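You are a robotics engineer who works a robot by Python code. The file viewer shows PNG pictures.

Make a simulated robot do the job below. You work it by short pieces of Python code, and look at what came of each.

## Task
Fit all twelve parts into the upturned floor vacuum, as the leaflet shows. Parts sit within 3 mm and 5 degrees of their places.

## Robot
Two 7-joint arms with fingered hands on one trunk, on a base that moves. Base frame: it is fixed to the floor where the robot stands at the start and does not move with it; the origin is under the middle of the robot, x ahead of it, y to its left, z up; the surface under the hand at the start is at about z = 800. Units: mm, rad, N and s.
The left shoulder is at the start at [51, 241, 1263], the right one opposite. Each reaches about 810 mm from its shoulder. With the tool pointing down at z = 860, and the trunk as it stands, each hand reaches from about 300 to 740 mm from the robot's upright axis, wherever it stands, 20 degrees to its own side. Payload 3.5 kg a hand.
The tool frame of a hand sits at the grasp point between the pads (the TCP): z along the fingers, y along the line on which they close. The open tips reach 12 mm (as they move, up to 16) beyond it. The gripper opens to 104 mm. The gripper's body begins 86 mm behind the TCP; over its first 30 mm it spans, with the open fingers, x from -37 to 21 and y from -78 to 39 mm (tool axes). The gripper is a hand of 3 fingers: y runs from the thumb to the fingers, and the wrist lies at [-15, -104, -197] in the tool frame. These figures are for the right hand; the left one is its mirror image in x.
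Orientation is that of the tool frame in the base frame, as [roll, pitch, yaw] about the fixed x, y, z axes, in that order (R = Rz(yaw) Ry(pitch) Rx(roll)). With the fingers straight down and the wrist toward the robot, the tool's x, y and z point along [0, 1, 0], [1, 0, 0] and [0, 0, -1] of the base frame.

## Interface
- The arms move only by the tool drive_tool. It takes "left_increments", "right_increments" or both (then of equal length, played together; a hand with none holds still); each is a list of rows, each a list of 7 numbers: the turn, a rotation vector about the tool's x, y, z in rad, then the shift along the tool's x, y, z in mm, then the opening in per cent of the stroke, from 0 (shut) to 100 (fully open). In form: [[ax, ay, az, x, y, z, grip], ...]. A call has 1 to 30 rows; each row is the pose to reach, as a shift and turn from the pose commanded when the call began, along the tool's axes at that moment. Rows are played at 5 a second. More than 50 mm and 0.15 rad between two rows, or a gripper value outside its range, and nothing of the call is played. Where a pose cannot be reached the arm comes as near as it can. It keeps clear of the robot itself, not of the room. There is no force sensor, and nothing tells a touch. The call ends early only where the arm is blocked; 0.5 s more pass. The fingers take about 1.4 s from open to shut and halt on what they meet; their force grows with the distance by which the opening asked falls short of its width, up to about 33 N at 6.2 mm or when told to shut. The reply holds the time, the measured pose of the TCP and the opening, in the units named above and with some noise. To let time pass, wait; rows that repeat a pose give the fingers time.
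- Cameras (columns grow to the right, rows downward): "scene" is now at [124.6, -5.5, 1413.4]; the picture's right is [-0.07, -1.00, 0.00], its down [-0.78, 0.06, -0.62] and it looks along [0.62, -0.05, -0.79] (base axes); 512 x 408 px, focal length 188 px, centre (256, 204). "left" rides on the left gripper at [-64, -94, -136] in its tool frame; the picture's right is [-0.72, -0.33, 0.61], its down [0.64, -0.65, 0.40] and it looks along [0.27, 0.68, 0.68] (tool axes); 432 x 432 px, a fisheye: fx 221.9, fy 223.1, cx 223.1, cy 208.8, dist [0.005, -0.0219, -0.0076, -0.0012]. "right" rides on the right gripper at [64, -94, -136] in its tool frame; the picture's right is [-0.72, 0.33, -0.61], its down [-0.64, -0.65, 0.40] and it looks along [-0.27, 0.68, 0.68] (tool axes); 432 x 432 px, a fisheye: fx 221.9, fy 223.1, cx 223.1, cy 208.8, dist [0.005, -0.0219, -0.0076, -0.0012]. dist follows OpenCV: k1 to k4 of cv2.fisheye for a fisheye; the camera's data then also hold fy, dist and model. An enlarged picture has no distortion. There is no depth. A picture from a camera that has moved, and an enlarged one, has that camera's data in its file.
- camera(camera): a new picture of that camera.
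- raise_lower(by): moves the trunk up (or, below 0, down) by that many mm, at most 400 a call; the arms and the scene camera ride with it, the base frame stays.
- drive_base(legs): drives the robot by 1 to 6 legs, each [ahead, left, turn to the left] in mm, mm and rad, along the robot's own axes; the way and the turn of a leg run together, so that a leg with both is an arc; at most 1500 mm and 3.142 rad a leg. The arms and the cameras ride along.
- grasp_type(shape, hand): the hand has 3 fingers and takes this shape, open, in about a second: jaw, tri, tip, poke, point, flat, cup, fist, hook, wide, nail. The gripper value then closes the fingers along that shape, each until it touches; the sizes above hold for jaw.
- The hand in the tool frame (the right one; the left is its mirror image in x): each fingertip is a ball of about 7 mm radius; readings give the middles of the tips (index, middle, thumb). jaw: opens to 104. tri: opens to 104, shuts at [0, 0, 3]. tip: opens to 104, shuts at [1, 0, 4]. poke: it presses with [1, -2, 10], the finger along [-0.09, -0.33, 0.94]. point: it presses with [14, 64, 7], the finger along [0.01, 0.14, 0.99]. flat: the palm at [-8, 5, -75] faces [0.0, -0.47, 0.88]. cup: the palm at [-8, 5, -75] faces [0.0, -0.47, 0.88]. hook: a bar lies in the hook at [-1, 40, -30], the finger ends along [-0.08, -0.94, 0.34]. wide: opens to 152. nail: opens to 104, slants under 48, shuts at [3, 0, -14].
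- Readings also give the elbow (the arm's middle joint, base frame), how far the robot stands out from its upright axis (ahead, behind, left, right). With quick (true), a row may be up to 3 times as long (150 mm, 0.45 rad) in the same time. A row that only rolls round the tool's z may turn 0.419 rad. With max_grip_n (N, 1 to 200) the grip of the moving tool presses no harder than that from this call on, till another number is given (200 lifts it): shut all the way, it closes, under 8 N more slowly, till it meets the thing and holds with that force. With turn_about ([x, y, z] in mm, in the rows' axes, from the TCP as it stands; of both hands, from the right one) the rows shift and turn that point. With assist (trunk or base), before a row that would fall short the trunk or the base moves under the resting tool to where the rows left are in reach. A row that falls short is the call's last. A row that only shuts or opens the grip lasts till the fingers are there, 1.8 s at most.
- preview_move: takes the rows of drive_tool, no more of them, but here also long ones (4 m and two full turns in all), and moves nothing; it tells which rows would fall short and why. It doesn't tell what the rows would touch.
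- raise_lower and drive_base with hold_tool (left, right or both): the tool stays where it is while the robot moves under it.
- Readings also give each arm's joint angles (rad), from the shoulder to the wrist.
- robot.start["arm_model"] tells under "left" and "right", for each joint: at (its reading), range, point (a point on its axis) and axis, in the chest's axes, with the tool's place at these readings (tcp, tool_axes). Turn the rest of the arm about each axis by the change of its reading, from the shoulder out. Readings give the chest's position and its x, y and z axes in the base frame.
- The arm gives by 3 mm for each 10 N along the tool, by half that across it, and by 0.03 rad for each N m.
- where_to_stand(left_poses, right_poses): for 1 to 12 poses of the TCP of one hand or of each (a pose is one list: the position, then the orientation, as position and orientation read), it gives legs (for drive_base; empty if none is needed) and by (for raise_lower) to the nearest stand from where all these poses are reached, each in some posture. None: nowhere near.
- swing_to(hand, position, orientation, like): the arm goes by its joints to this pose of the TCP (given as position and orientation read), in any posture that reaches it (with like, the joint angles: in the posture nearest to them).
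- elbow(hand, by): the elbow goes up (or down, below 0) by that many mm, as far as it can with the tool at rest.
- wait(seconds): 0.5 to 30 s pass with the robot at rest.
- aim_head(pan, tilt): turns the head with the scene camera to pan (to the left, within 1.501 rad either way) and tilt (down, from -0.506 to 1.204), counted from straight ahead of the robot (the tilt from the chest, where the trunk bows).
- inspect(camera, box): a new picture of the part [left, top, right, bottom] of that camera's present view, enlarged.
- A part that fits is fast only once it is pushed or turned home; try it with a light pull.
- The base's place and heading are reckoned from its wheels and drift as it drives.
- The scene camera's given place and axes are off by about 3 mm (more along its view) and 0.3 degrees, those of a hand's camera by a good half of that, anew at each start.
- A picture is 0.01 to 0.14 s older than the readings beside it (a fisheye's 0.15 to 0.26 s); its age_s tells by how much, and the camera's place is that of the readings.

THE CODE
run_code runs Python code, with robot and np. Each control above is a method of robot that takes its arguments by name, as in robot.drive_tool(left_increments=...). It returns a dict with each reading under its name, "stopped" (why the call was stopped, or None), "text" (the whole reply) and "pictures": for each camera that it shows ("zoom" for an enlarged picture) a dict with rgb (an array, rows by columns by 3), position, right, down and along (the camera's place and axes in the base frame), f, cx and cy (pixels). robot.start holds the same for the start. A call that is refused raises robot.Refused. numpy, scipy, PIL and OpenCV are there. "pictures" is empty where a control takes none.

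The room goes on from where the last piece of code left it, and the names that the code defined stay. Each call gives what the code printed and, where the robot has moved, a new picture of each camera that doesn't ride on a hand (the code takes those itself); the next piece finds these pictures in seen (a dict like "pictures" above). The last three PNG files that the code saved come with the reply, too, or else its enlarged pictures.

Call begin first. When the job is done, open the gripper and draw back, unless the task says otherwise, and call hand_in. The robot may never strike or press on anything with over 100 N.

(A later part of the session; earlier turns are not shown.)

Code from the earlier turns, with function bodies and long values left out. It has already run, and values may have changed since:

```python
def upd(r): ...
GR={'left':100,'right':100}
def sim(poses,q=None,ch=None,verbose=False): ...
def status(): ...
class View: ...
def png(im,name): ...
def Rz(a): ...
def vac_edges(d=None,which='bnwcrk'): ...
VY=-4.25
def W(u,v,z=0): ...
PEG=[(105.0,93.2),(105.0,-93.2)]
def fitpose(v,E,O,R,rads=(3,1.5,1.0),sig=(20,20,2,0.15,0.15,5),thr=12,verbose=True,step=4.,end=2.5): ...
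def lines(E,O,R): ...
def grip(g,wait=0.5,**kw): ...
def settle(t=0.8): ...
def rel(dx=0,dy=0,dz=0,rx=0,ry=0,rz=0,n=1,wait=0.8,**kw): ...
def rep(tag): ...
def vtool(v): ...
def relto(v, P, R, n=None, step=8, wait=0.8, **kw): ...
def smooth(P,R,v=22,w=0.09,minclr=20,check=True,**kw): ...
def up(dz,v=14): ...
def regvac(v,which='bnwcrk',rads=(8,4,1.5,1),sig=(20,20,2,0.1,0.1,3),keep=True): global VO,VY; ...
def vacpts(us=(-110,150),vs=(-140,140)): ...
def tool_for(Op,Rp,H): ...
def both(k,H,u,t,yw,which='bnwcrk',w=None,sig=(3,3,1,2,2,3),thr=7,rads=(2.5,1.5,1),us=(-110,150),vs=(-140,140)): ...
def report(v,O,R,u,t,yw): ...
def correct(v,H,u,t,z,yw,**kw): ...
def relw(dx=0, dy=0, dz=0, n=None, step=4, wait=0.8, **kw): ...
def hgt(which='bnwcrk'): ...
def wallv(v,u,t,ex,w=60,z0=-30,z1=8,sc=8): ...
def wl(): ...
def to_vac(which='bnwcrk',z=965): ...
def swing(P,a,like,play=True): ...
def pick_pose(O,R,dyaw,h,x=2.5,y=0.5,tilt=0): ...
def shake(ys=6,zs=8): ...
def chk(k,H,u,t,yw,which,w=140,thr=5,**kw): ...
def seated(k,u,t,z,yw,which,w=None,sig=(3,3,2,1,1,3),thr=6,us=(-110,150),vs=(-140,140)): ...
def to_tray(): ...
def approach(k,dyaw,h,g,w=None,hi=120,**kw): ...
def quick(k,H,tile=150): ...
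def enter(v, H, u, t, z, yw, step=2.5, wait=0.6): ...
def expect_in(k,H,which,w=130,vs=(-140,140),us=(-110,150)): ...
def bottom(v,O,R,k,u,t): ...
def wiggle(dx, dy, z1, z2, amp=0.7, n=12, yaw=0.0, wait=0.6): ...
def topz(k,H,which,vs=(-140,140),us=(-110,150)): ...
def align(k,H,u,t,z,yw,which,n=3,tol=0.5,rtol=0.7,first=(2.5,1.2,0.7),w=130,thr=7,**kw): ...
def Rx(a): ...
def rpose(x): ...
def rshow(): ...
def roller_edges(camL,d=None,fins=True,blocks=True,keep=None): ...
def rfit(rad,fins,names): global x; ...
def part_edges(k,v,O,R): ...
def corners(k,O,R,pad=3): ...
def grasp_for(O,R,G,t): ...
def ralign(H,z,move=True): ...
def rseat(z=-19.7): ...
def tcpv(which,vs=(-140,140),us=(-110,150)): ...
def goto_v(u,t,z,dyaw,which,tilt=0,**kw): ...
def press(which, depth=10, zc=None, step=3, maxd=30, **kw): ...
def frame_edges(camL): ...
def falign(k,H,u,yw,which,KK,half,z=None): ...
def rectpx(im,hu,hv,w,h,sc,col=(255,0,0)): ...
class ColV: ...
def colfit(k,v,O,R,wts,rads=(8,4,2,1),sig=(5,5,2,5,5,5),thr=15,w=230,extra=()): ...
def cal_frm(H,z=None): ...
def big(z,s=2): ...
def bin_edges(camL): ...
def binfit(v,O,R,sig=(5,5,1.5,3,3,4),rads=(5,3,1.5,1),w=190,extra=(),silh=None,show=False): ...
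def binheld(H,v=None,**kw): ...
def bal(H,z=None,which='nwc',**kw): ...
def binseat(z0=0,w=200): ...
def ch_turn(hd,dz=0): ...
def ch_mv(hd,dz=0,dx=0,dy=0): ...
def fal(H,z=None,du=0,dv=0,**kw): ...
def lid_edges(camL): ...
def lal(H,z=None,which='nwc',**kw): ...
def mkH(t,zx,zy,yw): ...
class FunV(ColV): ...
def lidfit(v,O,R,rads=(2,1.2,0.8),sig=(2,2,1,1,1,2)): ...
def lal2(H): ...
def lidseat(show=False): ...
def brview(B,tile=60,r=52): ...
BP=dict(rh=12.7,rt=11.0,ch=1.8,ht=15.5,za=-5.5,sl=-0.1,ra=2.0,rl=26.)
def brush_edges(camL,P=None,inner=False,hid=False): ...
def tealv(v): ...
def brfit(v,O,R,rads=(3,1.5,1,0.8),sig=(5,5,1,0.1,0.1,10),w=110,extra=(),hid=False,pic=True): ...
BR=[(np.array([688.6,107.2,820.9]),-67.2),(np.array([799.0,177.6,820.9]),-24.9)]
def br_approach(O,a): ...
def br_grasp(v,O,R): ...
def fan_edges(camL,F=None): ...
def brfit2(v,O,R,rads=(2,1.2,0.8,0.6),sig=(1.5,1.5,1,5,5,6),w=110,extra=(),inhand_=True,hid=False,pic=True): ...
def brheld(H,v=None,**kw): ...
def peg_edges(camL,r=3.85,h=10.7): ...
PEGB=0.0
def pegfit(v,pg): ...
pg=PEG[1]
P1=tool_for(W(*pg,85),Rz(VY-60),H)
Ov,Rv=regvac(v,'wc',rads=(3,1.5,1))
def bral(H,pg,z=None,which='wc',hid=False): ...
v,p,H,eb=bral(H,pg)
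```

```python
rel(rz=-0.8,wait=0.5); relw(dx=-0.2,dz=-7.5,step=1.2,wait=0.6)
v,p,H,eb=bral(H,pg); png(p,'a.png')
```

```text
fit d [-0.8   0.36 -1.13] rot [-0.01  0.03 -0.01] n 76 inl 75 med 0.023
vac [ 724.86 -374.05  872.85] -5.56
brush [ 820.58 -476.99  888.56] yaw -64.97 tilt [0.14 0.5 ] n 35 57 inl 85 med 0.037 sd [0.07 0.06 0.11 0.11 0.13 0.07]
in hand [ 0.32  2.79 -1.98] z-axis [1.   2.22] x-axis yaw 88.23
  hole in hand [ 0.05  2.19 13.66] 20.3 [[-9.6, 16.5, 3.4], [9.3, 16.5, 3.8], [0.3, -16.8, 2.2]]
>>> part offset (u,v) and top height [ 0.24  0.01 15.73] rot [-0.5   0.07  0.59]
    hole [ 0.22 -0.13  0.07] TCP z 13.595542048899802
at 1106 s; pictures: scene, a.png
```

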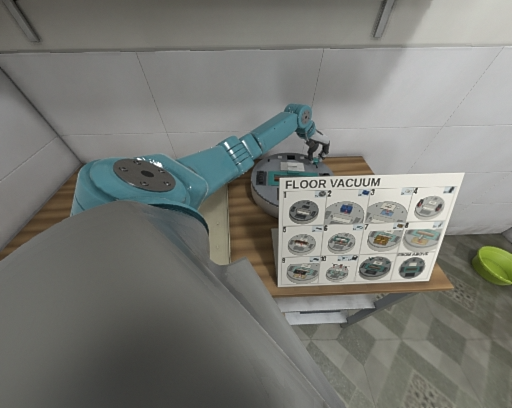

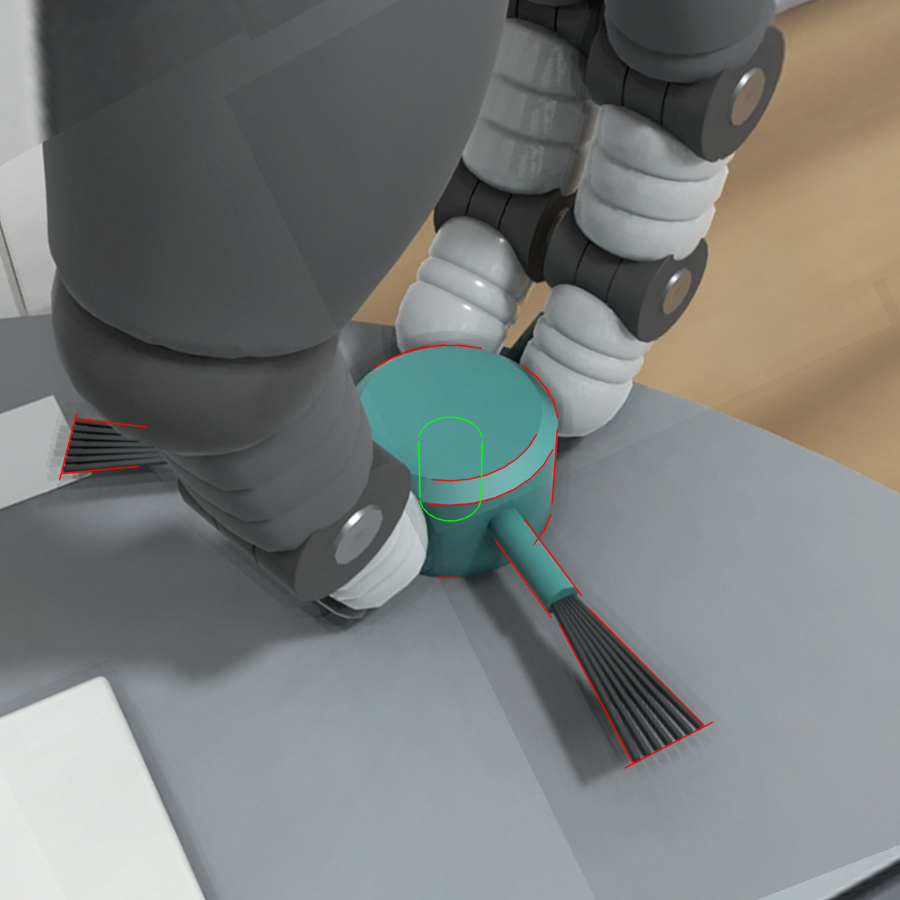

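```python
def brseat(pg,which='wc',w=130):
    v=View(); v.add(vacpts(us=(-40,155)),120); Ov,Rv=regvac(v,which,rads=(2.5,1.2,0.8)); O=Ov+Rv@[*pg,BP['ht']]; R=Rv@Rz(-60)
    v.add(O+np.array([[50*np.cos(a),50*np.sin(a),z] for a in np.arange(0,6.28,0.5) for z in(-10,-4)]),75)
    O,R,p=brfit2(v,O,R,inhand_=False,w=w,rads=(3,2,1.2,0.8,0.6),sig=(1,1,1,2,2,6)); report(v,O,R,*pg,-60); return v,p
relw(dz=1.2,wait=0.5); grip(29,wait=0.6); relw(dz=8,step=2,wait=0); relw(dz=32,step=6)
upd(robot.grasp_type(shape='tip',hand='left')); GR['left']=100; settle(0.5)
v,p=brseat(pg); png(p,'a.png'); status()
```

```text
grip 29 open 28.0 [[-8.6, 21.9, 4.1], [7.5, 22.3, 4.0], [-0.3, -21.4, 3.2]]
fit d [ 1.2   0.35 -0.27] rot [ 0.03 -0.03 -0.01] n 81 inl 81 med 0.02
vac [ 726.07 -373.7   873.72] -5.57
brush [ 822.05 -477.56  888.77] yaw -65.57 tilt [0.01 0.01] n 85 83 inl 160 med 0.034 sd [0.06 0.05 0.13 0.06 0.08 0.03]
>>> part offset (u,v) and top height [ 0.61 -0.85 15.06] rot [-0.05  0.04  0.  ]
TCP [ 819.8 -475.4  926.8] yaw -66.77 tilt [ 1.56 -2.05] open 92.0 | q [ 1.1   0.74 -0.42  0.97  0.96 -1.15 -0.29] elb [598.3, -167.2, 1070.3] clr [ 76.09 110.4   90.46]
at 1117 s; pictures: scene, a.png
```

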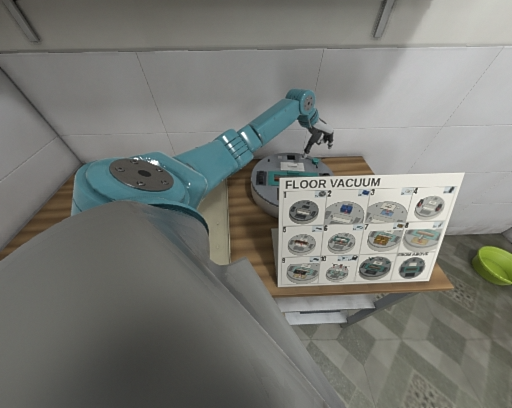

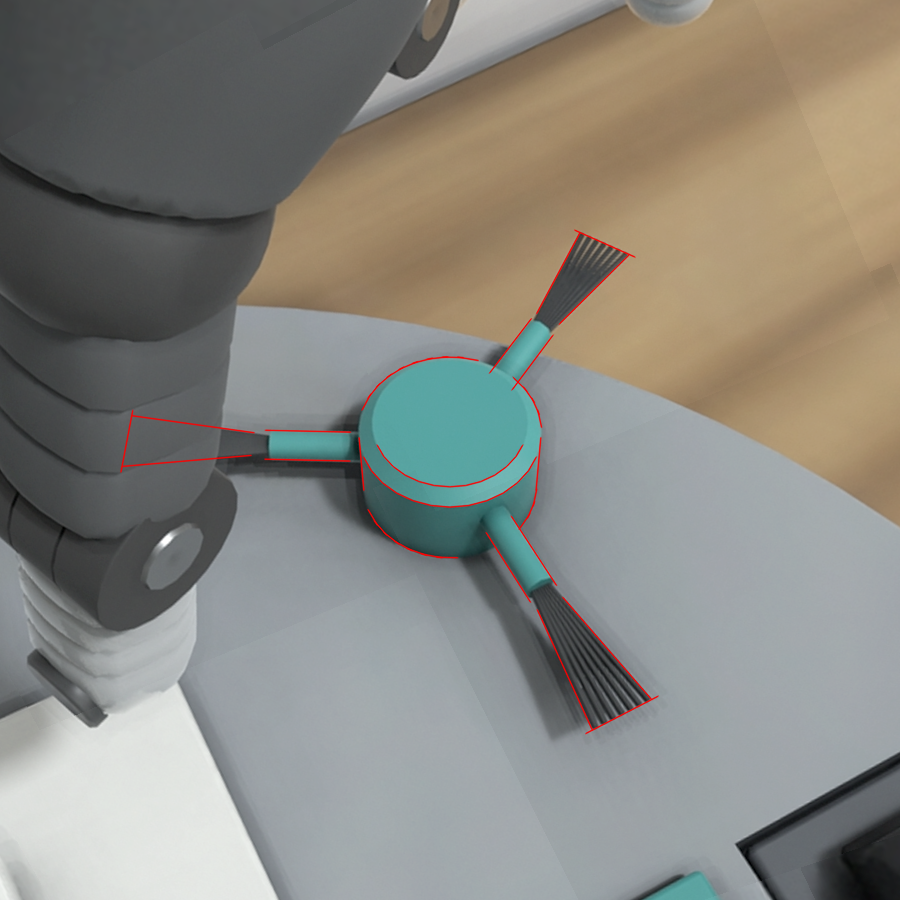

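```python
def br_press(pg):
    grip(2,max_grip_n=8); goto_v(pg[0],pg[1],33,-60,'wc',step=5,tilt=-2)
    t=press('wc',depth=8,zc=27.5,maxd=18,us=(-40,155)); relw(dz=8,step=2,wait=0); relw(dz=25,step=6,wait=0.5); grip(100)
    v,p=brseat(pg); png(p,'a.png'); status()
br_press(pg)
```

```text
grip 2 open 0.4 [[-1.1, 7.3, 4.9], [9.4, -3.6, -46.1], [0.0, -9.1, 2.5]]
TCP in vac [103.08 -91.32  53.78] vac [ 725.94 -373.68] -5.54 0.4 [[-1.1, 7.3, 4.9], [9.4, -3.6, -46.1], [0.0, -9.1, 2.5]]
rel [ 0.52  1.68 20.88] [ 0.44 -0.69 -1.22]
TCP in vac [105.87 -93.44  33.24] vac [ 725.24 -373.15] -5.54 0.4 [[-1.1, 7.3, 4.9], [9.4, -3.6, -46.1], [0.0, -9.1, 2.5]]
cmd 27.5 TCP in vac [105.37 -93.15  27.33] vac [ 726.47 -373.87] -5.47 0.4 [[-1.1, 7.3, 4.9], [9.4, -3.6, -46.1], [0.0, -9.1, 2.5]]
cmd 24.5 TCP in vac [105.25 -92.89  26.65] vac [ 725.67 -373.56] -5.54 1.8 [[-1.1, 7.3, 4.9], [9.4, -3.6, -46.1], [0.0, -9.8, 2.4]]
cmd 21.5 TCP in vac [105.23 -93.14  26.2 ] vac [ 725.64 -373.47] -5.53 3.9 [[-1.0, 8.4, 4.3], [9.4, -3.6, -46.1], [0.0, -9.8, 2.4]]
cmd 18.5 TCP in vac [105.36 -93.38  26.45] vac [ 724.56 -374.17] -5.58 3.2 [[-1.0, 8.4, 4.3], [8.8, -2.4, -54.9], [0.0, -9.8, 2.4]]
cmd 17.8 TCP in vac [105.29 -93.37  26.4 ] vac [ 724.52 -374.21] -5.58 3.6 [[-1.0, 8.4, 4.3], [8.8, -2.4, -54.9], [0.0, -9.8, 2.4]]
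grip 100 open 97.5 [[-0.3, 57.8, 2.0], [9.4, -3.7, -46.7], [-0.9, -60.0, 2.1]]
fit d [ 0.53 -0.03 -0.65] rot [ 0.04 -0.03 -0.03] n 85 inl 81 med 0.019
vac [ 726.6  -373.72  873.34] -5.6
brush [ 822.35 -476.93  888.99] yaw -65.61 tilt [-0.12 -0.01] n 86 81 inl 159 med 0.037 sd [0.06 0.05 0.14 0.07 0.08 0.02]
>>> part offset (u,v) and top height [ 0.37 -0.16 15.66] rot [-0.02 -0.09 -0.01]
TCP [ 820.4 -477.5  932.9] yaw -65.31 tilt [ 1.08 -1.94] open 97.5 | q [ 1.12  0.73 -0.42  0.95  0.94 -1.16 -0.26] elb [598.8, -169.1, 1075.9] clr [ 73.05 115.6   87.01]
at 1145 s; pictures: scene, a.png
```

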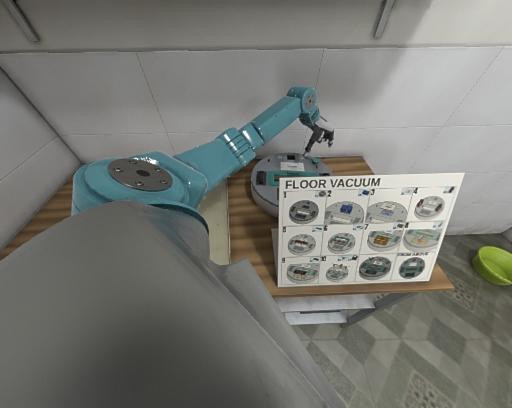

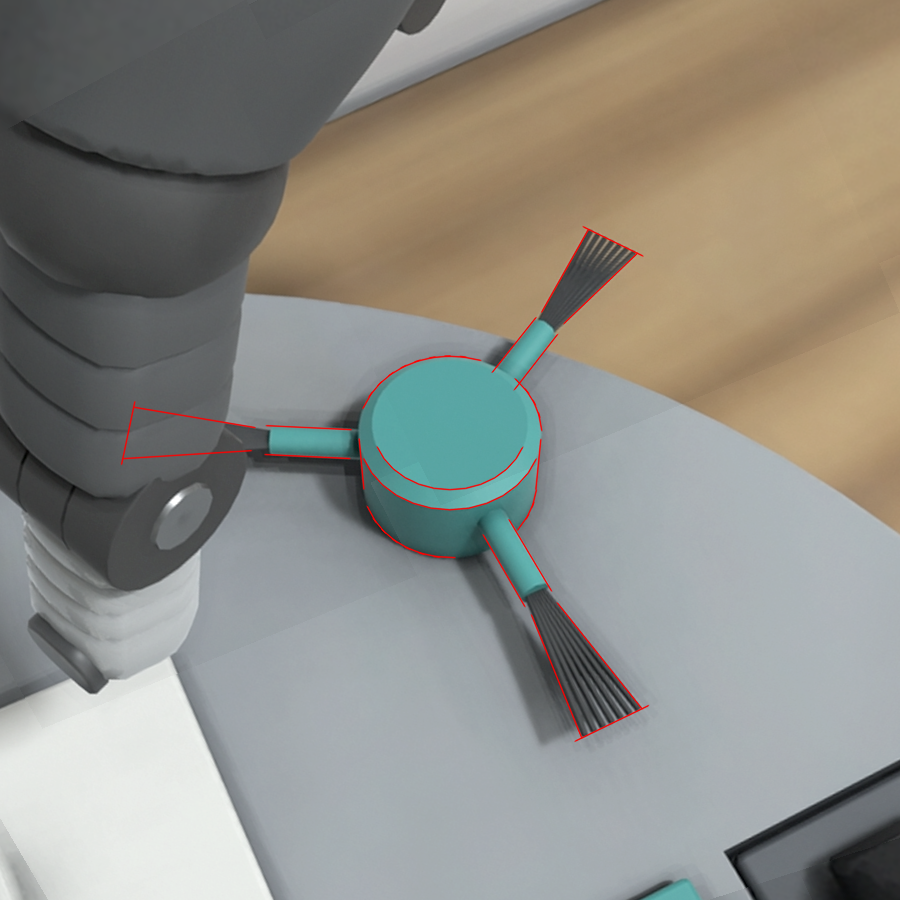

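```python
up(30); upd(robot.grasp_type(shape='tri',hand='left')); GR['left']=100; grip(36)
smooth([760,-330,965],-65); to_tray()
v,O,R=br_approach(*BR[0])
```

```text
TCP [ 822.2 -478.8  961.4] yaw -65.31 tilt [ 1.08 -1.94] open 97.5 | q [ 1.18  0.74 -0.42  0.97  0.94 -1.23 -0.25] elb [605.2, -170.2, 1087.4] clr [ 74.21 145.12  87.14]
grip 36 open 38.3 [[-8.1, 25.4, 4.3], [9.3, 26.0, 3.9], [-0.3, -26.7, 2.7]]
TCP [ 760.2 -329.2  966.7] yaw -65.08 tilt [ 0.11 -0.11] open 38.3 | q [ 0.41  1.27 -0.05  1.71  1.27 -1.17  0.05] elb [602.7, 13.4, 1099.1] clr [121.79 152.   148.57]
TCP [ 700.2 -199.6  966.7] yaw -50.06 tilt [-0.1   0.03] open 38.3 | q [-0.36  0.91  0.92  2.19  1.08 -1.49  0.2 ] elb [511.0, 94.1, 1027.6] clr [111.1  152.02 199.  ]
base [81.3, -149.1, -0.444] None
TCP [622.2 156.1 967.3] yaw -15.97 tilt [-0.16 -0.01] open 38.3 | q [-0.36  0.91  0.92  2.19  1.08 -1.49  0.2 ] elb [298.1, 292.2, 1030.2] clr [373.17 153.17 258.15]
TCP [686.  107.4 900.9] yaw -66.97 tilt [-0.   -0.29] open 38.3 | q [ 0.09  1.16  0.23  1.57  1.63 -1.28 -0.85] elb [390.0, 277.7, 1068.8] clr [372.88  88.27 222.21]
TCP [696.5 109.8 845. ] yaw -67.48 tilt [0.16 0.35] open 38.3 | q [ 0.17  1.09  0.09  1.44  1.6  -1.21 -0.98] elb [397.5, 269.4, 1047.9] clr [372.55  32.59 212.7 ]
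fit d [ 0.02 -0.02 -0.05] rot [0. 0. 0.] n 71 inl 69 med 0.034
brush at [689.   108.23 819.86] yaw -67.16 tilt [-0.01 -0.01]
in hand [-9.49 -0.01 25.92] z-axis [ 0.27 -0.09] x-axis yaw 89.72
rel [-9.44 -0.53 15.92] [-0.1  -0.28 -0.28]
fit d [-0.03  0.02  0.04] rot [0.   0.   0.01] n 62 inl 61 med 0.045
brush at [686.93 106.73 819.84] yaw -67.06 tilt [-0.   -0.03]
in hand [-0.06  0.02  9.27] z-axis [-0.15  0.02] x-axis yaw 89.86
at 1167 s; pictures: scene, a.png, b.png
```

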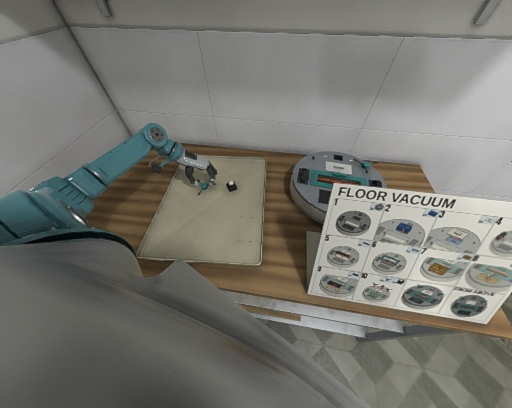

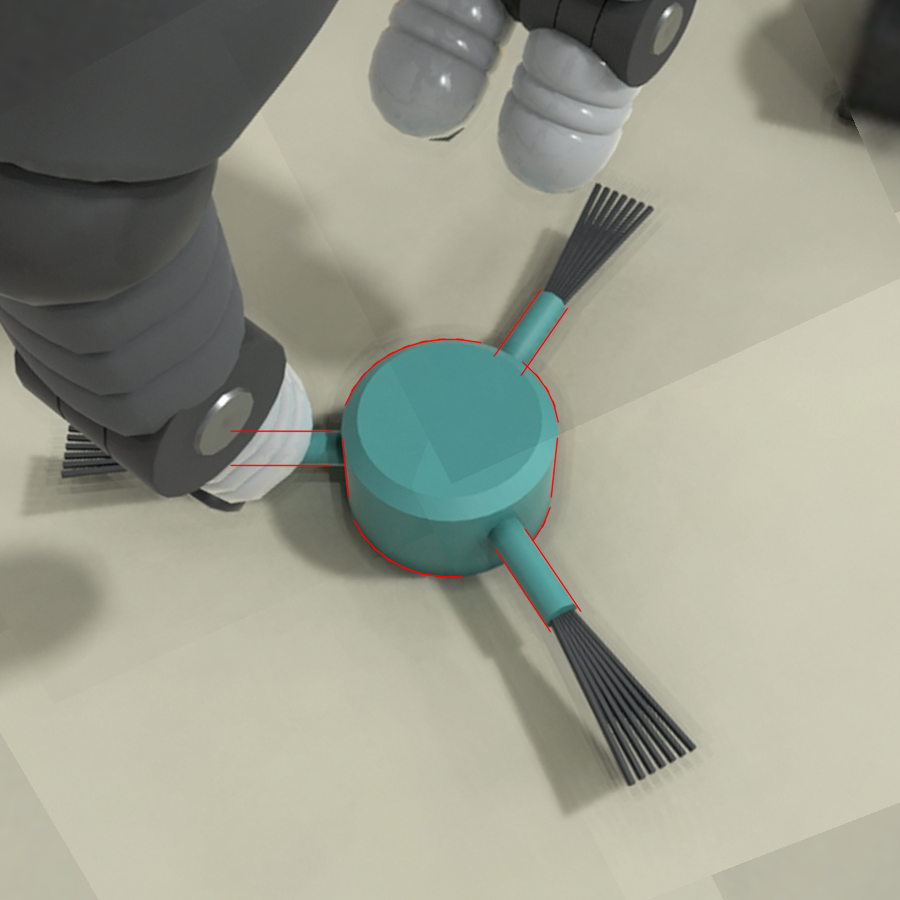

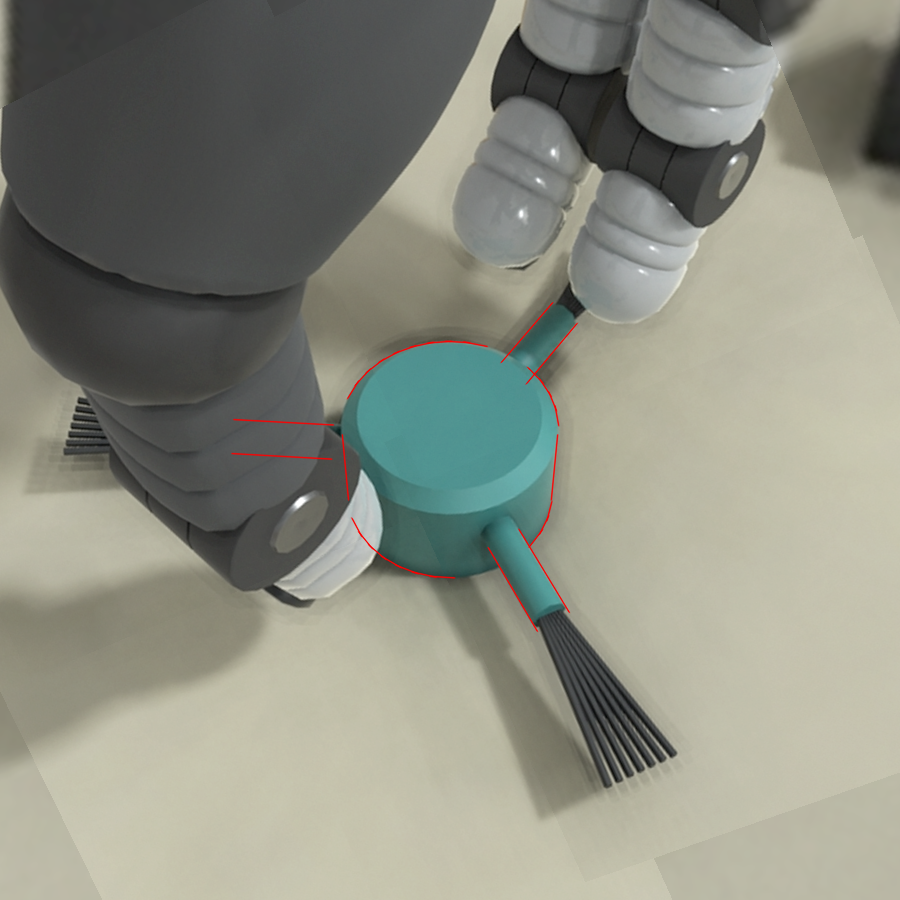

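```python
grip(30)
P,Rt=pick_pose(O,R,0,-0.3,x=0,y=1.5,tilt=-1.5); relto(v,P,Rt,step=2); H=(Rt.T@(O-P),Rt.T@R)
v,O,R,p,H=brheld(H,rads=(3,2,1.2,0.8,0.6),pic=False)
grip(10,wait=1.0,max_grip_n=7)
v,O,R,p,H=brheld(H,rads=(3,2,1.2,0.8,0.6)); png(p,'a.png')
rel(dz=-6,n=3,wait=1.0); shake(ys=3,zs=4)
v,O,R,p,H=brheld(H,rads=(3,2,1.2,0.8,0.6)); png(p,'b.png')
```

```text
grip 30 open 28.7 [[-7.8, 23.5, 4.7], [9.4, 23.0, 3.8], [-0.2, -23.3, 3.0]]
rel [-0.06 -1.47  9.61] [-1.51  0.14 -0.14]
brush [688.61 107.63 821.78] yaw -63.71 tilt [ 1.85 -6.09] n 37 56 inl 89 med 0.041 sd [0.07 0.06 0.1  0.1  0.14 0.07]
in hand [-0.32  2.39 -1.66] z-axis [-0.71  7.97] x-axis yaw 86.5
  hole in hand [-0.12  0.21 13.85] 28.7 [[-7.8, 23.5, 4.7], [9.4, 23.0, 3.8], [-0.2, -23.3, 3.0]]
grip 10 open 17.9 [[-8.7, 16.7, 3.6], [8.8, 16.4, 4.1], [1.2, -18.0, 3.2]]
brush [688.8  107.95 822.6 ] yaw -65.64 tilt [-0.35 -7.4 ] n 38 58 inl 89 med 0.031 sd [0.06 0.05 0.1  0.11 0.14 0.06]
in hand [-0.07  2.31 -2.49] z-axis [-3.25  8.31] x-axis yaw 88.44
  hole in hand [ 0.82  0.04 12.98] 17.9 [[-8.7, 16.7, 3.6], [8.8, 16.4, 4.1], [1.2, -18.0, 3.2]]
brush [686.81 107.63 828.01] yaw -64.26 tilt [ 0.16 -7.87] n 37 57 inl 90 med 0.024 sd [0.06 0.05 0.1  0.1  0.14 0.06]
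in hand [-0.38  2.41 -2.67] z-axis [-3.09  8.88] x-axis yaw 86.96
  hole in hand [ 0.46 -0.02 12.78] 19.2 [[-8.7, 16.7, 3.6], [8.8, 16.4, 4.1], [0.3, -17.9, 3.2]]
at 1180 s; pictures: scene, a.png, b.png
```

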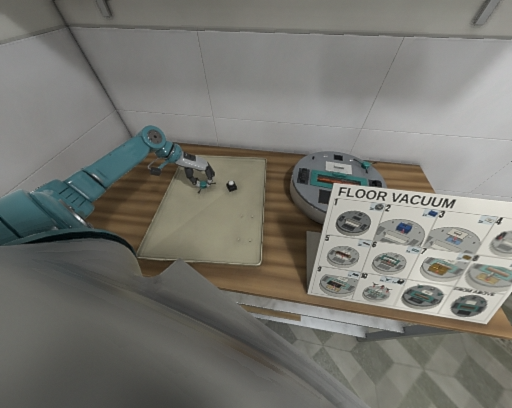

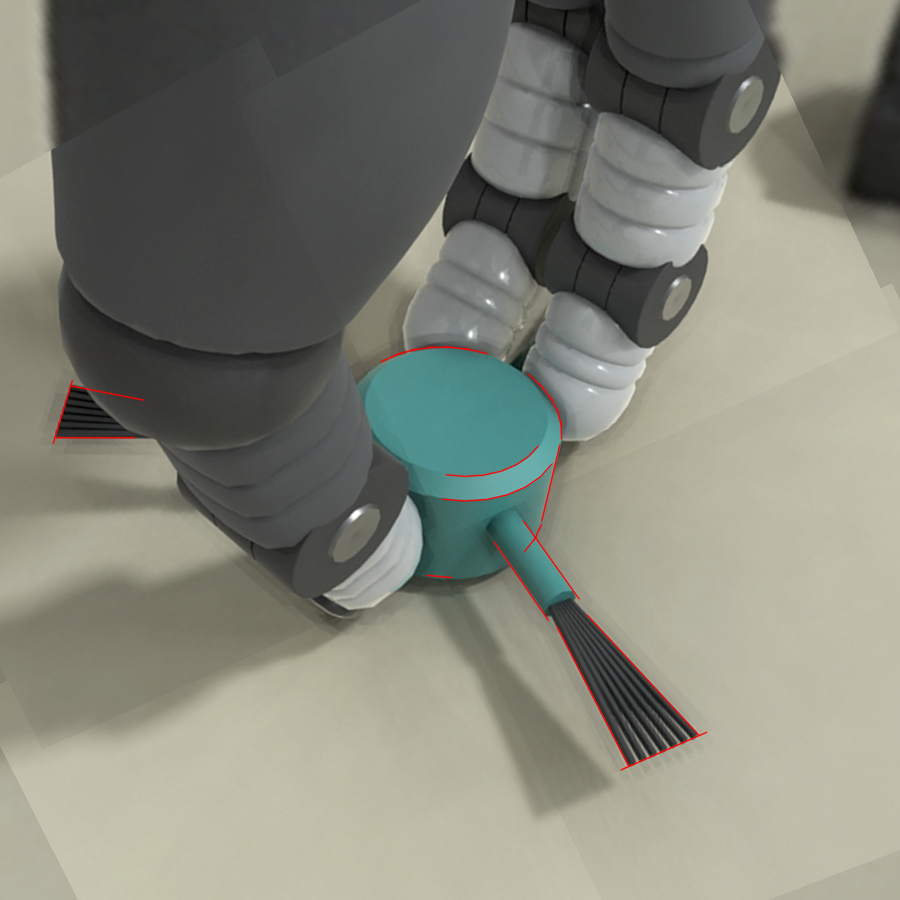

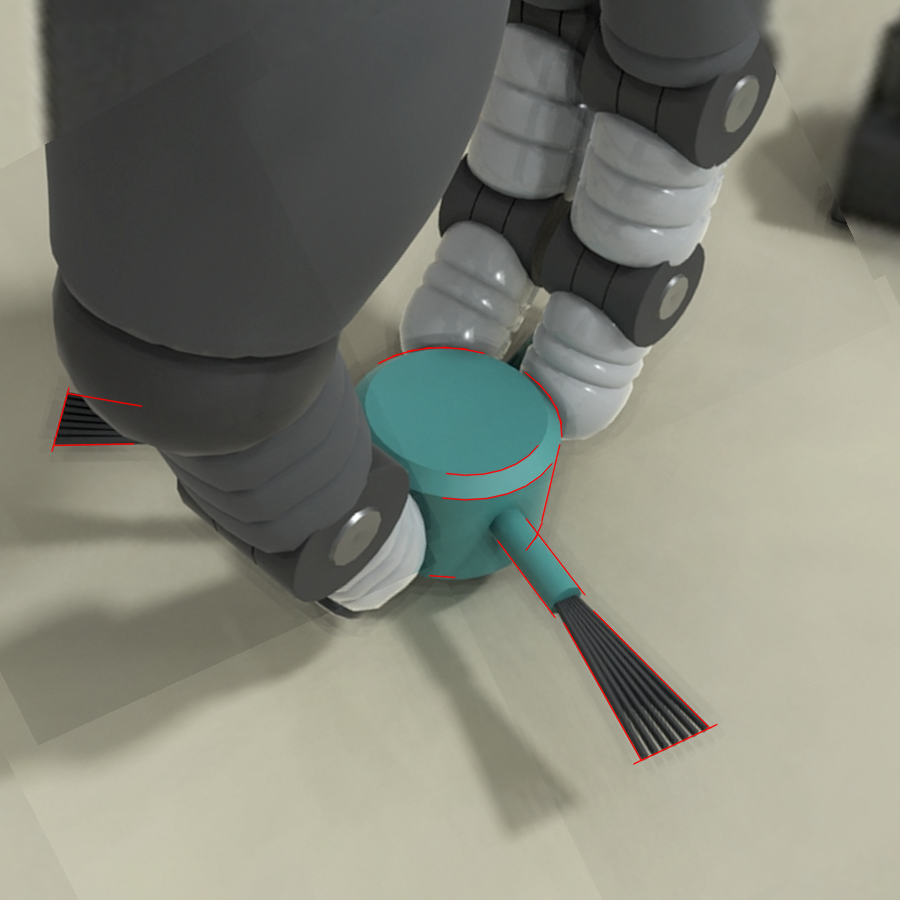

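```python
settle(3); v,O,R,p,H=brheld(H,pic=False)
up(125,v=20); v,O,R,p,H=brheld(H,pic=False)
v=to_vac('wc',z=960); v,O,R,p,H=brheld(H,pic=False)
pg=PEG[0]
P1=tool_for(W(*pg,85),Rz(VY-60),H); print(sim([P1],verbose=True))
smooth(*P1); smooth(*tool_for(W(*pg,66),Rz(VY-60),H)); settle()
v=View(vacpts(),tile=110); Ov,Rv=regvac(v,'wc',rads=(4,1.5,1))
t,p=pegfit(v,pg); png(p,'b.png')
png(v.persp(W(60,50,0),330,1000,gamma=0.8,lines=[(lines(vac_edges(which='wc'),Ov,Rv),(0,255,0))]),'a.png')
```

```text
brush [686.81 107.63 828.01] yaw -64.25 tilt [ 0.16 -7.87] n 37 57 inl 90 med 0.024 sd [0.06 0.05 0.1  0.1  0.14 0.06]
in hand [-0.38  2.41 -2.67] z-axis [-3.09  8.88] x-axis yaw 86.96
  hole in hand [ 0.47 -0.02 12.78] 19.2 [[-8.7, 16.7, 3.6], [8.8, 16.4, 4.1], [0.3, -17.9, 3.2]]
TCP [687.8 108.3 951.3] yaw -67.25 tilt [ 0.63 -1.51] open 19.2 | q [ 0.08  1.23  0.31  1.6   1.71 -1.33 -0.81] elb [392.9, 287.8, 1089.1] clr [372.54 135.35 222.49]
brush [688.42 107.39 953.74] yaw -64.17 tilt [-0.06 -7.84] n 37 56 inl 89 med 0.021 sd [0.06 0.05 0.1  0.11 0.15 0.06]
in hand [-0.38  2.42 -2.69] z-axis [-3.12  8.88] x-axis yaw 86.99
  hole in hand [ 0.47 -0.01 12.76] 19.2 [[-8.7, 16.7, 3.6], [8.8, 16.4, 4.1], [0.3, -17.9, 3.2]]
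TCP [617.8 157.3 961.6] yaw -14.6 tilt [ 0.03 -0.01] open 19.2 | q [-0.37  0.88  0.92  2.21  1.05 -1.48  0.21] elb [295.3, 290.9, 1020.3] clr [372.73 146.45 262.46]
base [82.9, -149.5, -1.04] None
TCP [ 697.  -197.3  960.7] yaw -48.98 tilt [0.06 0.1 ] open 19.2 | q [-0.37  0.88  0.92  2.21  1.05 -1.49  0.21] elb [504.0, 93.8, 1021.8] clr [107.77 145.45 198.71]
fit d [-3.16  3.17  0.02] rot [0.03 0.01 0.04] n 114 inl 113 med 0.035
vac [ 723.43 -370.55  874.  ] -5.56
brush [ 697.39 -199.34  963.45] yaw -46.18 tilt [ 3.73 -8.72] n 37 56 inl 88 med 0.039 sd [0.07 0.03 0.1  0.1  0.15 0.06]
in hand [-0.36  2.5  -2.81] z-axis [-2.84  8.98] x-axis yaw 87.15
  hole in hand [ 0.41  0.05 12.64] 19.2 [[-8.7, 16.7, 3.6], [8.8, 16.4, 4.1], [0.3, -17.9, 3.2]]
  [ 836.41 -286.    955.8 ] [ 0.25  1.22  0.2   1.36  1.54 -1.06 -0.46] elb [ 594.87   21.4  1087.34] [202.56 132.43  73.48]
(array([ 0.25,  1.22,  0.2 ,  1.36,  1.54, -1.06, -0.46]), array([113.59, 132.43,  73.48,   0.38]), np.float64(0.04393816661442428))
TCP [ 835.9 -287.3  954.7] yaw -67.84 tilt [ 0.42 -9.02] open 18.8 | q [ 0.28  1.19  0.2   1.35  1.5  -1.1  -0.46] elb [593.5, 14.7, 1083.3] clr [199.91 130.92  72.06]
TCP [ 835.6 -286.1  936.1] yaw -67.96 tilt [ 1.06 -9.74] open 17.5 | q [ 0.24  1.16  0.23  1.35  1.49 -1.06 -0.5 ] elb [587.2, 13.8, 1068.9] clr [199.75 111.62  73.02]
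fit d [ 1.81 -2.09  0.35] rot [ 0.07 -0.02  0.04] n 127 inl 127 med 0.02
vac [ 725.24 -372.64  874.33] -5.52
fit d [-0.49  0.42 -0.  ] rot [-0. -0. -0.] n 37 inl 23 med 0.062
peg in vac [104.47  93.57  -0.  ]
at 1198 s; pictures: scene, b.png, a.png
```

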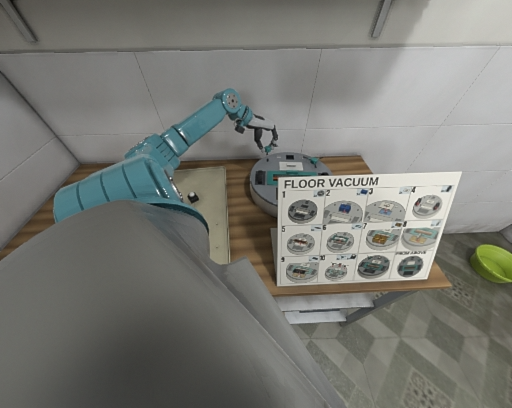

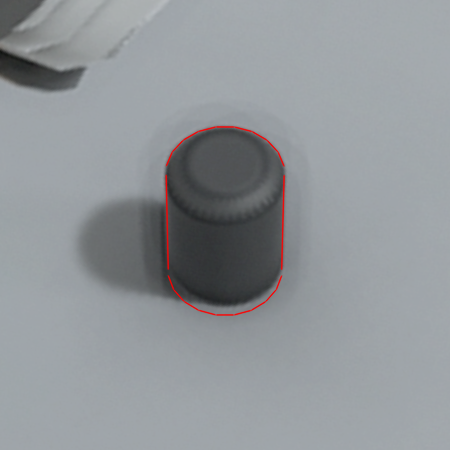

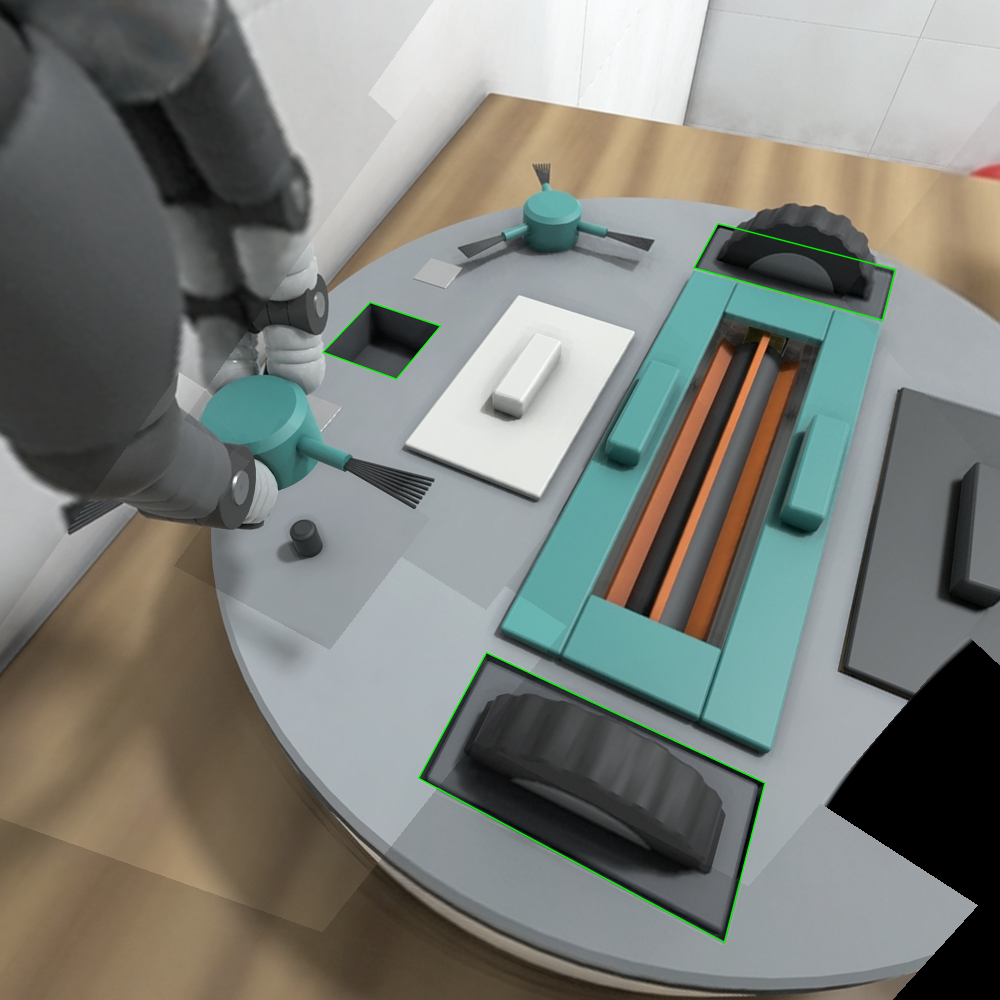

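```python
v,p,H,eb=bral(H,pg,36)
v,p,H,eb=bral(H,pg,29.5)
v,p,H,eb=bral(H,pg); png(p,'a.png'); status()
```

```text
fit d [0.02 0.01 0.34] rot [0.08 0.05 0.01] n 128 inl 128 med 0.025
vac [ 725.26 -372.63  874.33] -5.51
brush [ 836.56 -287.48  940.25] yaw -66.63 tilt [3.09 2.55] n 34 61 inl 92 med 0.03 sd [0.07 0.07 0.1  0.11 0.13 0.07]
in hand [ 0.08  1.95 -2.52] z-axis [1.12 8.02] x-axis yaw 88.32
  hole in hand [-0.22 -0.24 12.98] 17.5 [[-9.1, 16.3, 4.0], [9.3, 15.2, 3.6], [0.3, -17.9, 3.2]]
>>> part offset (u,v) and top height [-2.45  2.32 65.91] rot [-2.93  2.75 -1.16]
    hole [-3.21  1.53 50.29] TCP z 63.12904534641655
rel [ 2.67 -1.76 29.9 ] [ 1.3   3.93 -0.59]
fit d [ 0.28  0.49 -1.56] rot [ 0.02 -0.05  0.06] n 127 inl 127 med 0.022
vac [ 725.55 -372.14  872.42] -5.45
brush [ 838.68 -288.76  908.82] yaw -65.86 tilt [-0.08  0.15] n 34 61 inl 91 med 0.033 sd [0.08 0.06 0.1  0.11 0.13 0.07]
in hand [ 0.09  1.9  -2.58] z-axis [1.07 7.75] x-axis yaw 88.36
  hole in hand [-0.2  -0.22 12.93] 17.5 [[-9.1, 16.3, 4.0], [9.3, 15.2, 3.6], [0.3, -17.9, 3.2]]
>>> part offset (u,v) and top height [-0.27  0.57 36.26] rot [-0.17 -0.05 -0.41]
    hole [-0.26  0.52 20.61] TCP z 33.58147995536285
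rel [-0.16 -0.32  6.78] [ 0.18  0.09 -0.4 ]
fit d [0.05 0.55 0.32] rot [ 0.04 -0.05 -0.06] n 129 inl 127 med 0.02
vac [ 725.6  -371.59  874.31] -5.52
brush [ 838.81 -289.51  904.11] yaw -65.39 tilt [-0.11  0.17] n 34 61 inl 90 med 0.037 sd [0.08 0.06 0.1  0.11 0.13 0.07]
in hand [ 0.1   1.89 -2.58] z-axis [1.06 7.71] x-axis yaw 88.34
  hole in hand [-0.19 -0.22 12.94] 17.5 [[-9.1, 16.3, 4.0], [9.3, 15.2, 3.6], [0.3, -17.9, 3.2]]
>>> part offset (u,v) and top height [-0.18 -0.6  29.65] rot [-0.21 -0.08  0.12]
    hole [-0.15 -0.66 13.99] TCP z 26.990804998556087
TCP [ 838.9 -288.8  900.8] yaw -67.29 tilt [ 4.05 -6.82] open 17.5 | q [ 0.22  1.13  0.15  1.36  1.4  -0.96 -0.47] elb [583.4, 17.2, 1063.6] clr [198.83  77.82  72.96]
at 1201 s; pictures: scene, a.png
```

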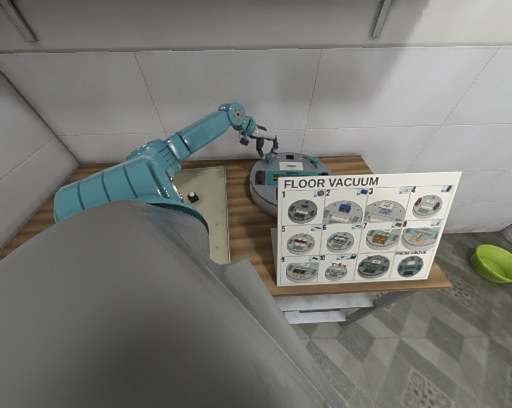

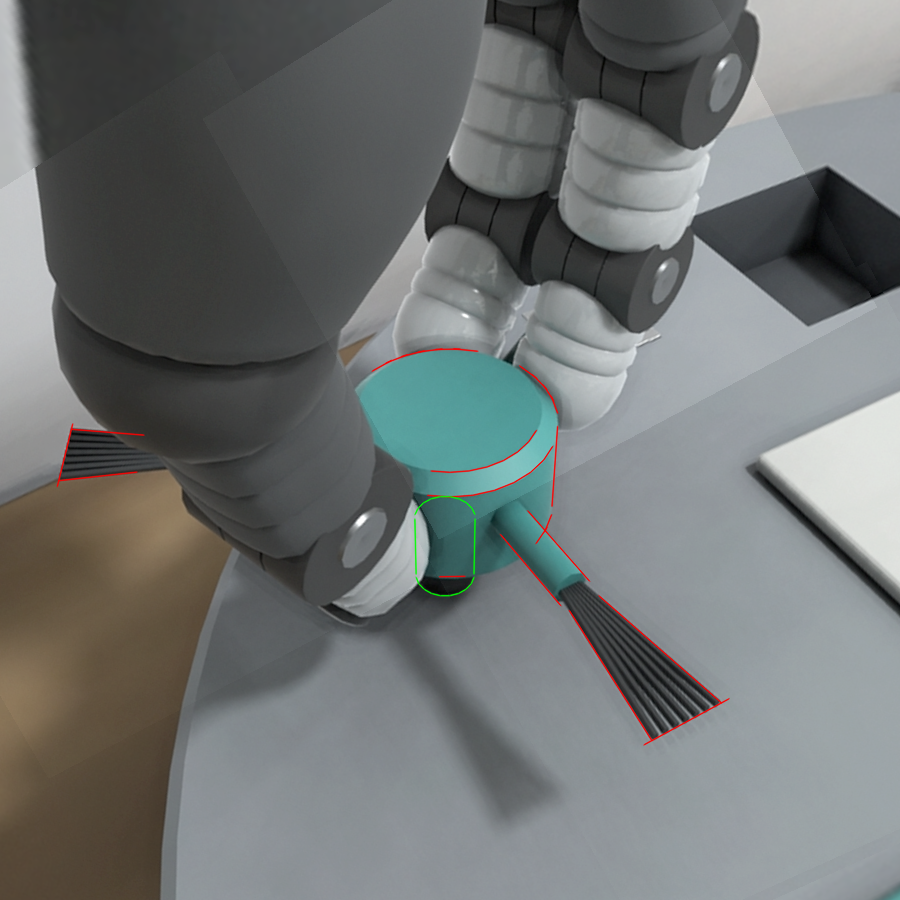

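```python
wiggle(0.2,0.65,2.5,8,amp=0.5,n=12)
v,p,H,eb=bral(H,pg); png(p,'a.png')
```

```text
fit d [ 0.1  -0.12 -0.95] rot [-0.03  0.13 -0.03] n 125 inl 124 med 0.029
vac [ 725.7  -371.71  873.03] -5.54
brush [ 839.79 -289.24  894.65] yaw -64.69 tilt [-1.27 -0.93] n 34 58 inl 89 med 0.038 sd [0.07 0.06 0.09 0.1  0.13 0.07]
in hand [-0.68  2.37 -3.08] z-axis [-0.59  8.25] x-axis yaw 87.6
  hole in hand [-0.52  0.11 12.41] 19.7 [[-9.1, 16.3, 4.0], [8.0, 15.3, 2.7], [0.3, -17.9, 3.2]]
>>> part offset (u,v) and top height [ 0.54 -0.11 21.91] rot [ 1.08 -1.31  0.85]
    hole [0.9  0.19 6.26] TCP z 18.25277114229732
at 1205 s; pictures: scene, a.png
```

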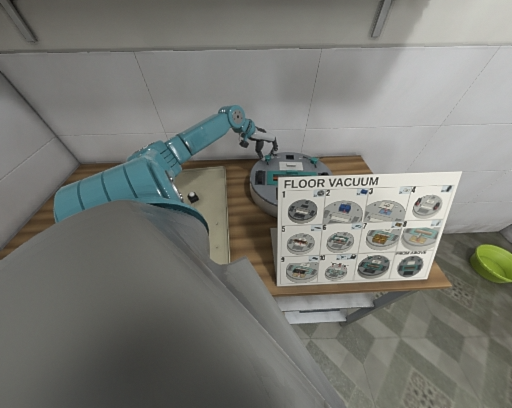

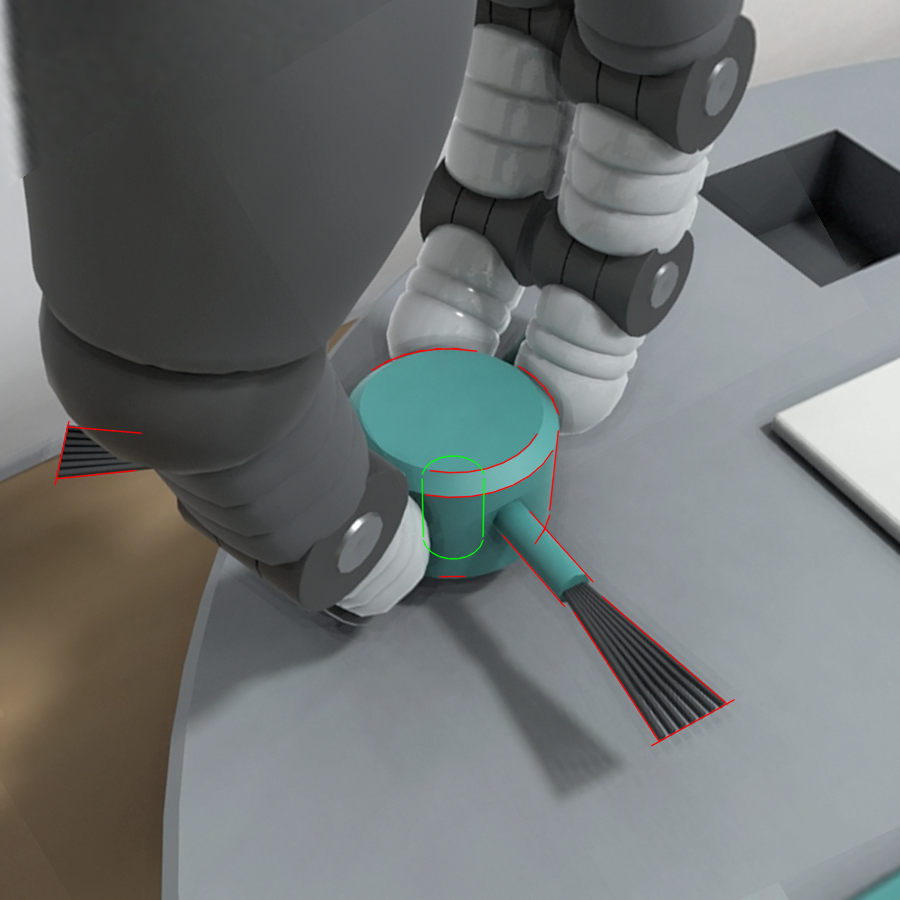

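```python
rel(rz=0.6,wait=0.5); relw(dx=-0.6,dz=-6.5,step=1.2,wait=0.6)
v,p,H,eb=bral(H,pg); png(p,'a.png')
```

```text
fit d [-0.11  0.41 -1.22] rot [0.03 0.06 0.07] n 123 inl 119 med 0.022
vac [ 725.59 -371.3   872.76] -5.48
brush [ 838.8  -288.96  889.57] yaw -65.93 tilt [-0.98 -2.13] n 34 58 inl 88 med 0.038 sd [0.08 0.07 0.1  0.11 0.14 0.07]
in hand [-0.49  2.5  -2.97] z-axis [-0.65  9.39] x-axis yaw 88.43
  hole in hand [-0.32 -0.06 12.47] 18.1 [[-8.8, 15.9, 5.5], [8.8, 15.0, 3.2], [0.3, -17.9, 3.2]]
>>> part offset (u,v) and top height [-0.19 -0.42 16.89] rot [ 2.19 -0.83 -0.47]
    hole [0.04 0.18 1.25] TCP z 13.532479070900195
at 1208 s; pictures: scene, a.png
```

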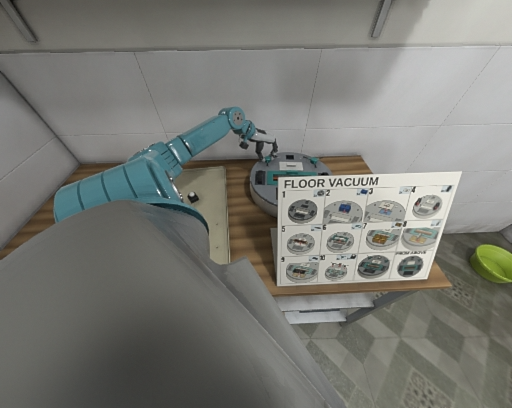

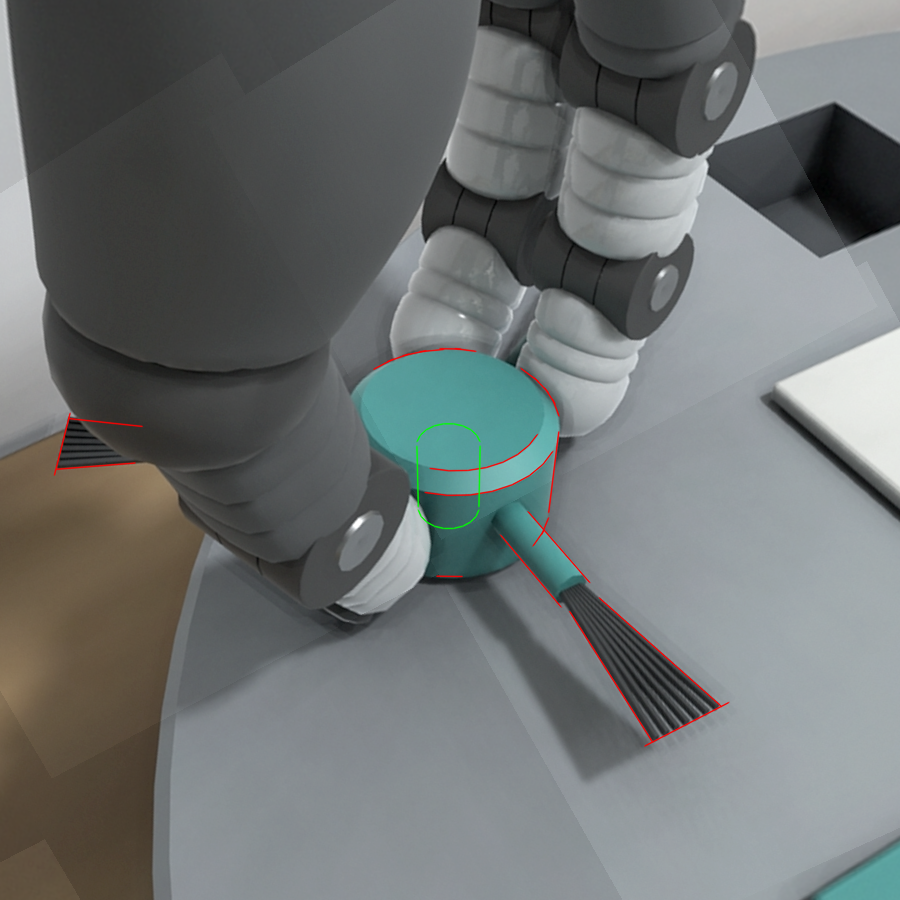

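```python
relw(dz=1.3,wait=0.5); grip(29,wait=0.6); relw(dz=8,step=2,wait=0); relw(dz=34,step=6)
goto_v(pg[0],pg[1],58,-60,'wc',step=5,tilt=-2)
upd(robot.grasp_type(shape='tip',hand='left')); GR['left']=100; settle(0.5)
v,p=brseat(pg); png(p,'a.png'); status()
```

```text
grip 29 open 31.6 [[-9.2, 21.8, 4.3], [8.3, 22.2, 3.9], [0.6, -25.3, 2.9]]
TCP in vac [103.99  95.44  55.2 ] vac [ 725.98 -371.14] -5.55 30.5 [[-9.2, 21.8, 4.3], [8.3, 22.2, 3.9], [0.4, -22.6, 3.4]]
rel [-0.11  2.82 -2.44] [ 5.98 -0.88 -2.11]
fit d [-0.34 -0.06 -0.09] rot [ 0.03 -0.   -0.08] n 129 inl 128 med 0.013
vac [ 725.25 -371.36  873.89] -5.56
brush [ 839.06 -289.35  889.2 ] yaw -65.99 tilt [-0.22 -0.06] n 85 78 inl 151 med 0.04 sd [0.07 0.05 0.14 0.07 0.09 0.03]
>>> part offset (u,v) and top height [ 0.33 -0.53 15.26] rot [ 0.05 -0.21 -0.43]
TCP [ 839.6 -290.9  931.5] yaw -65.31 tilt [ 0.98 -1.73] open 92.4 | q [ 0.42  1.2   0.    1.34  1.36 -1.11 -0.35] elb [599.8, 0.9, 1085.4] clr [194.09 114.5   67.59]
at 1221 s; pictures: scene, a.png
```

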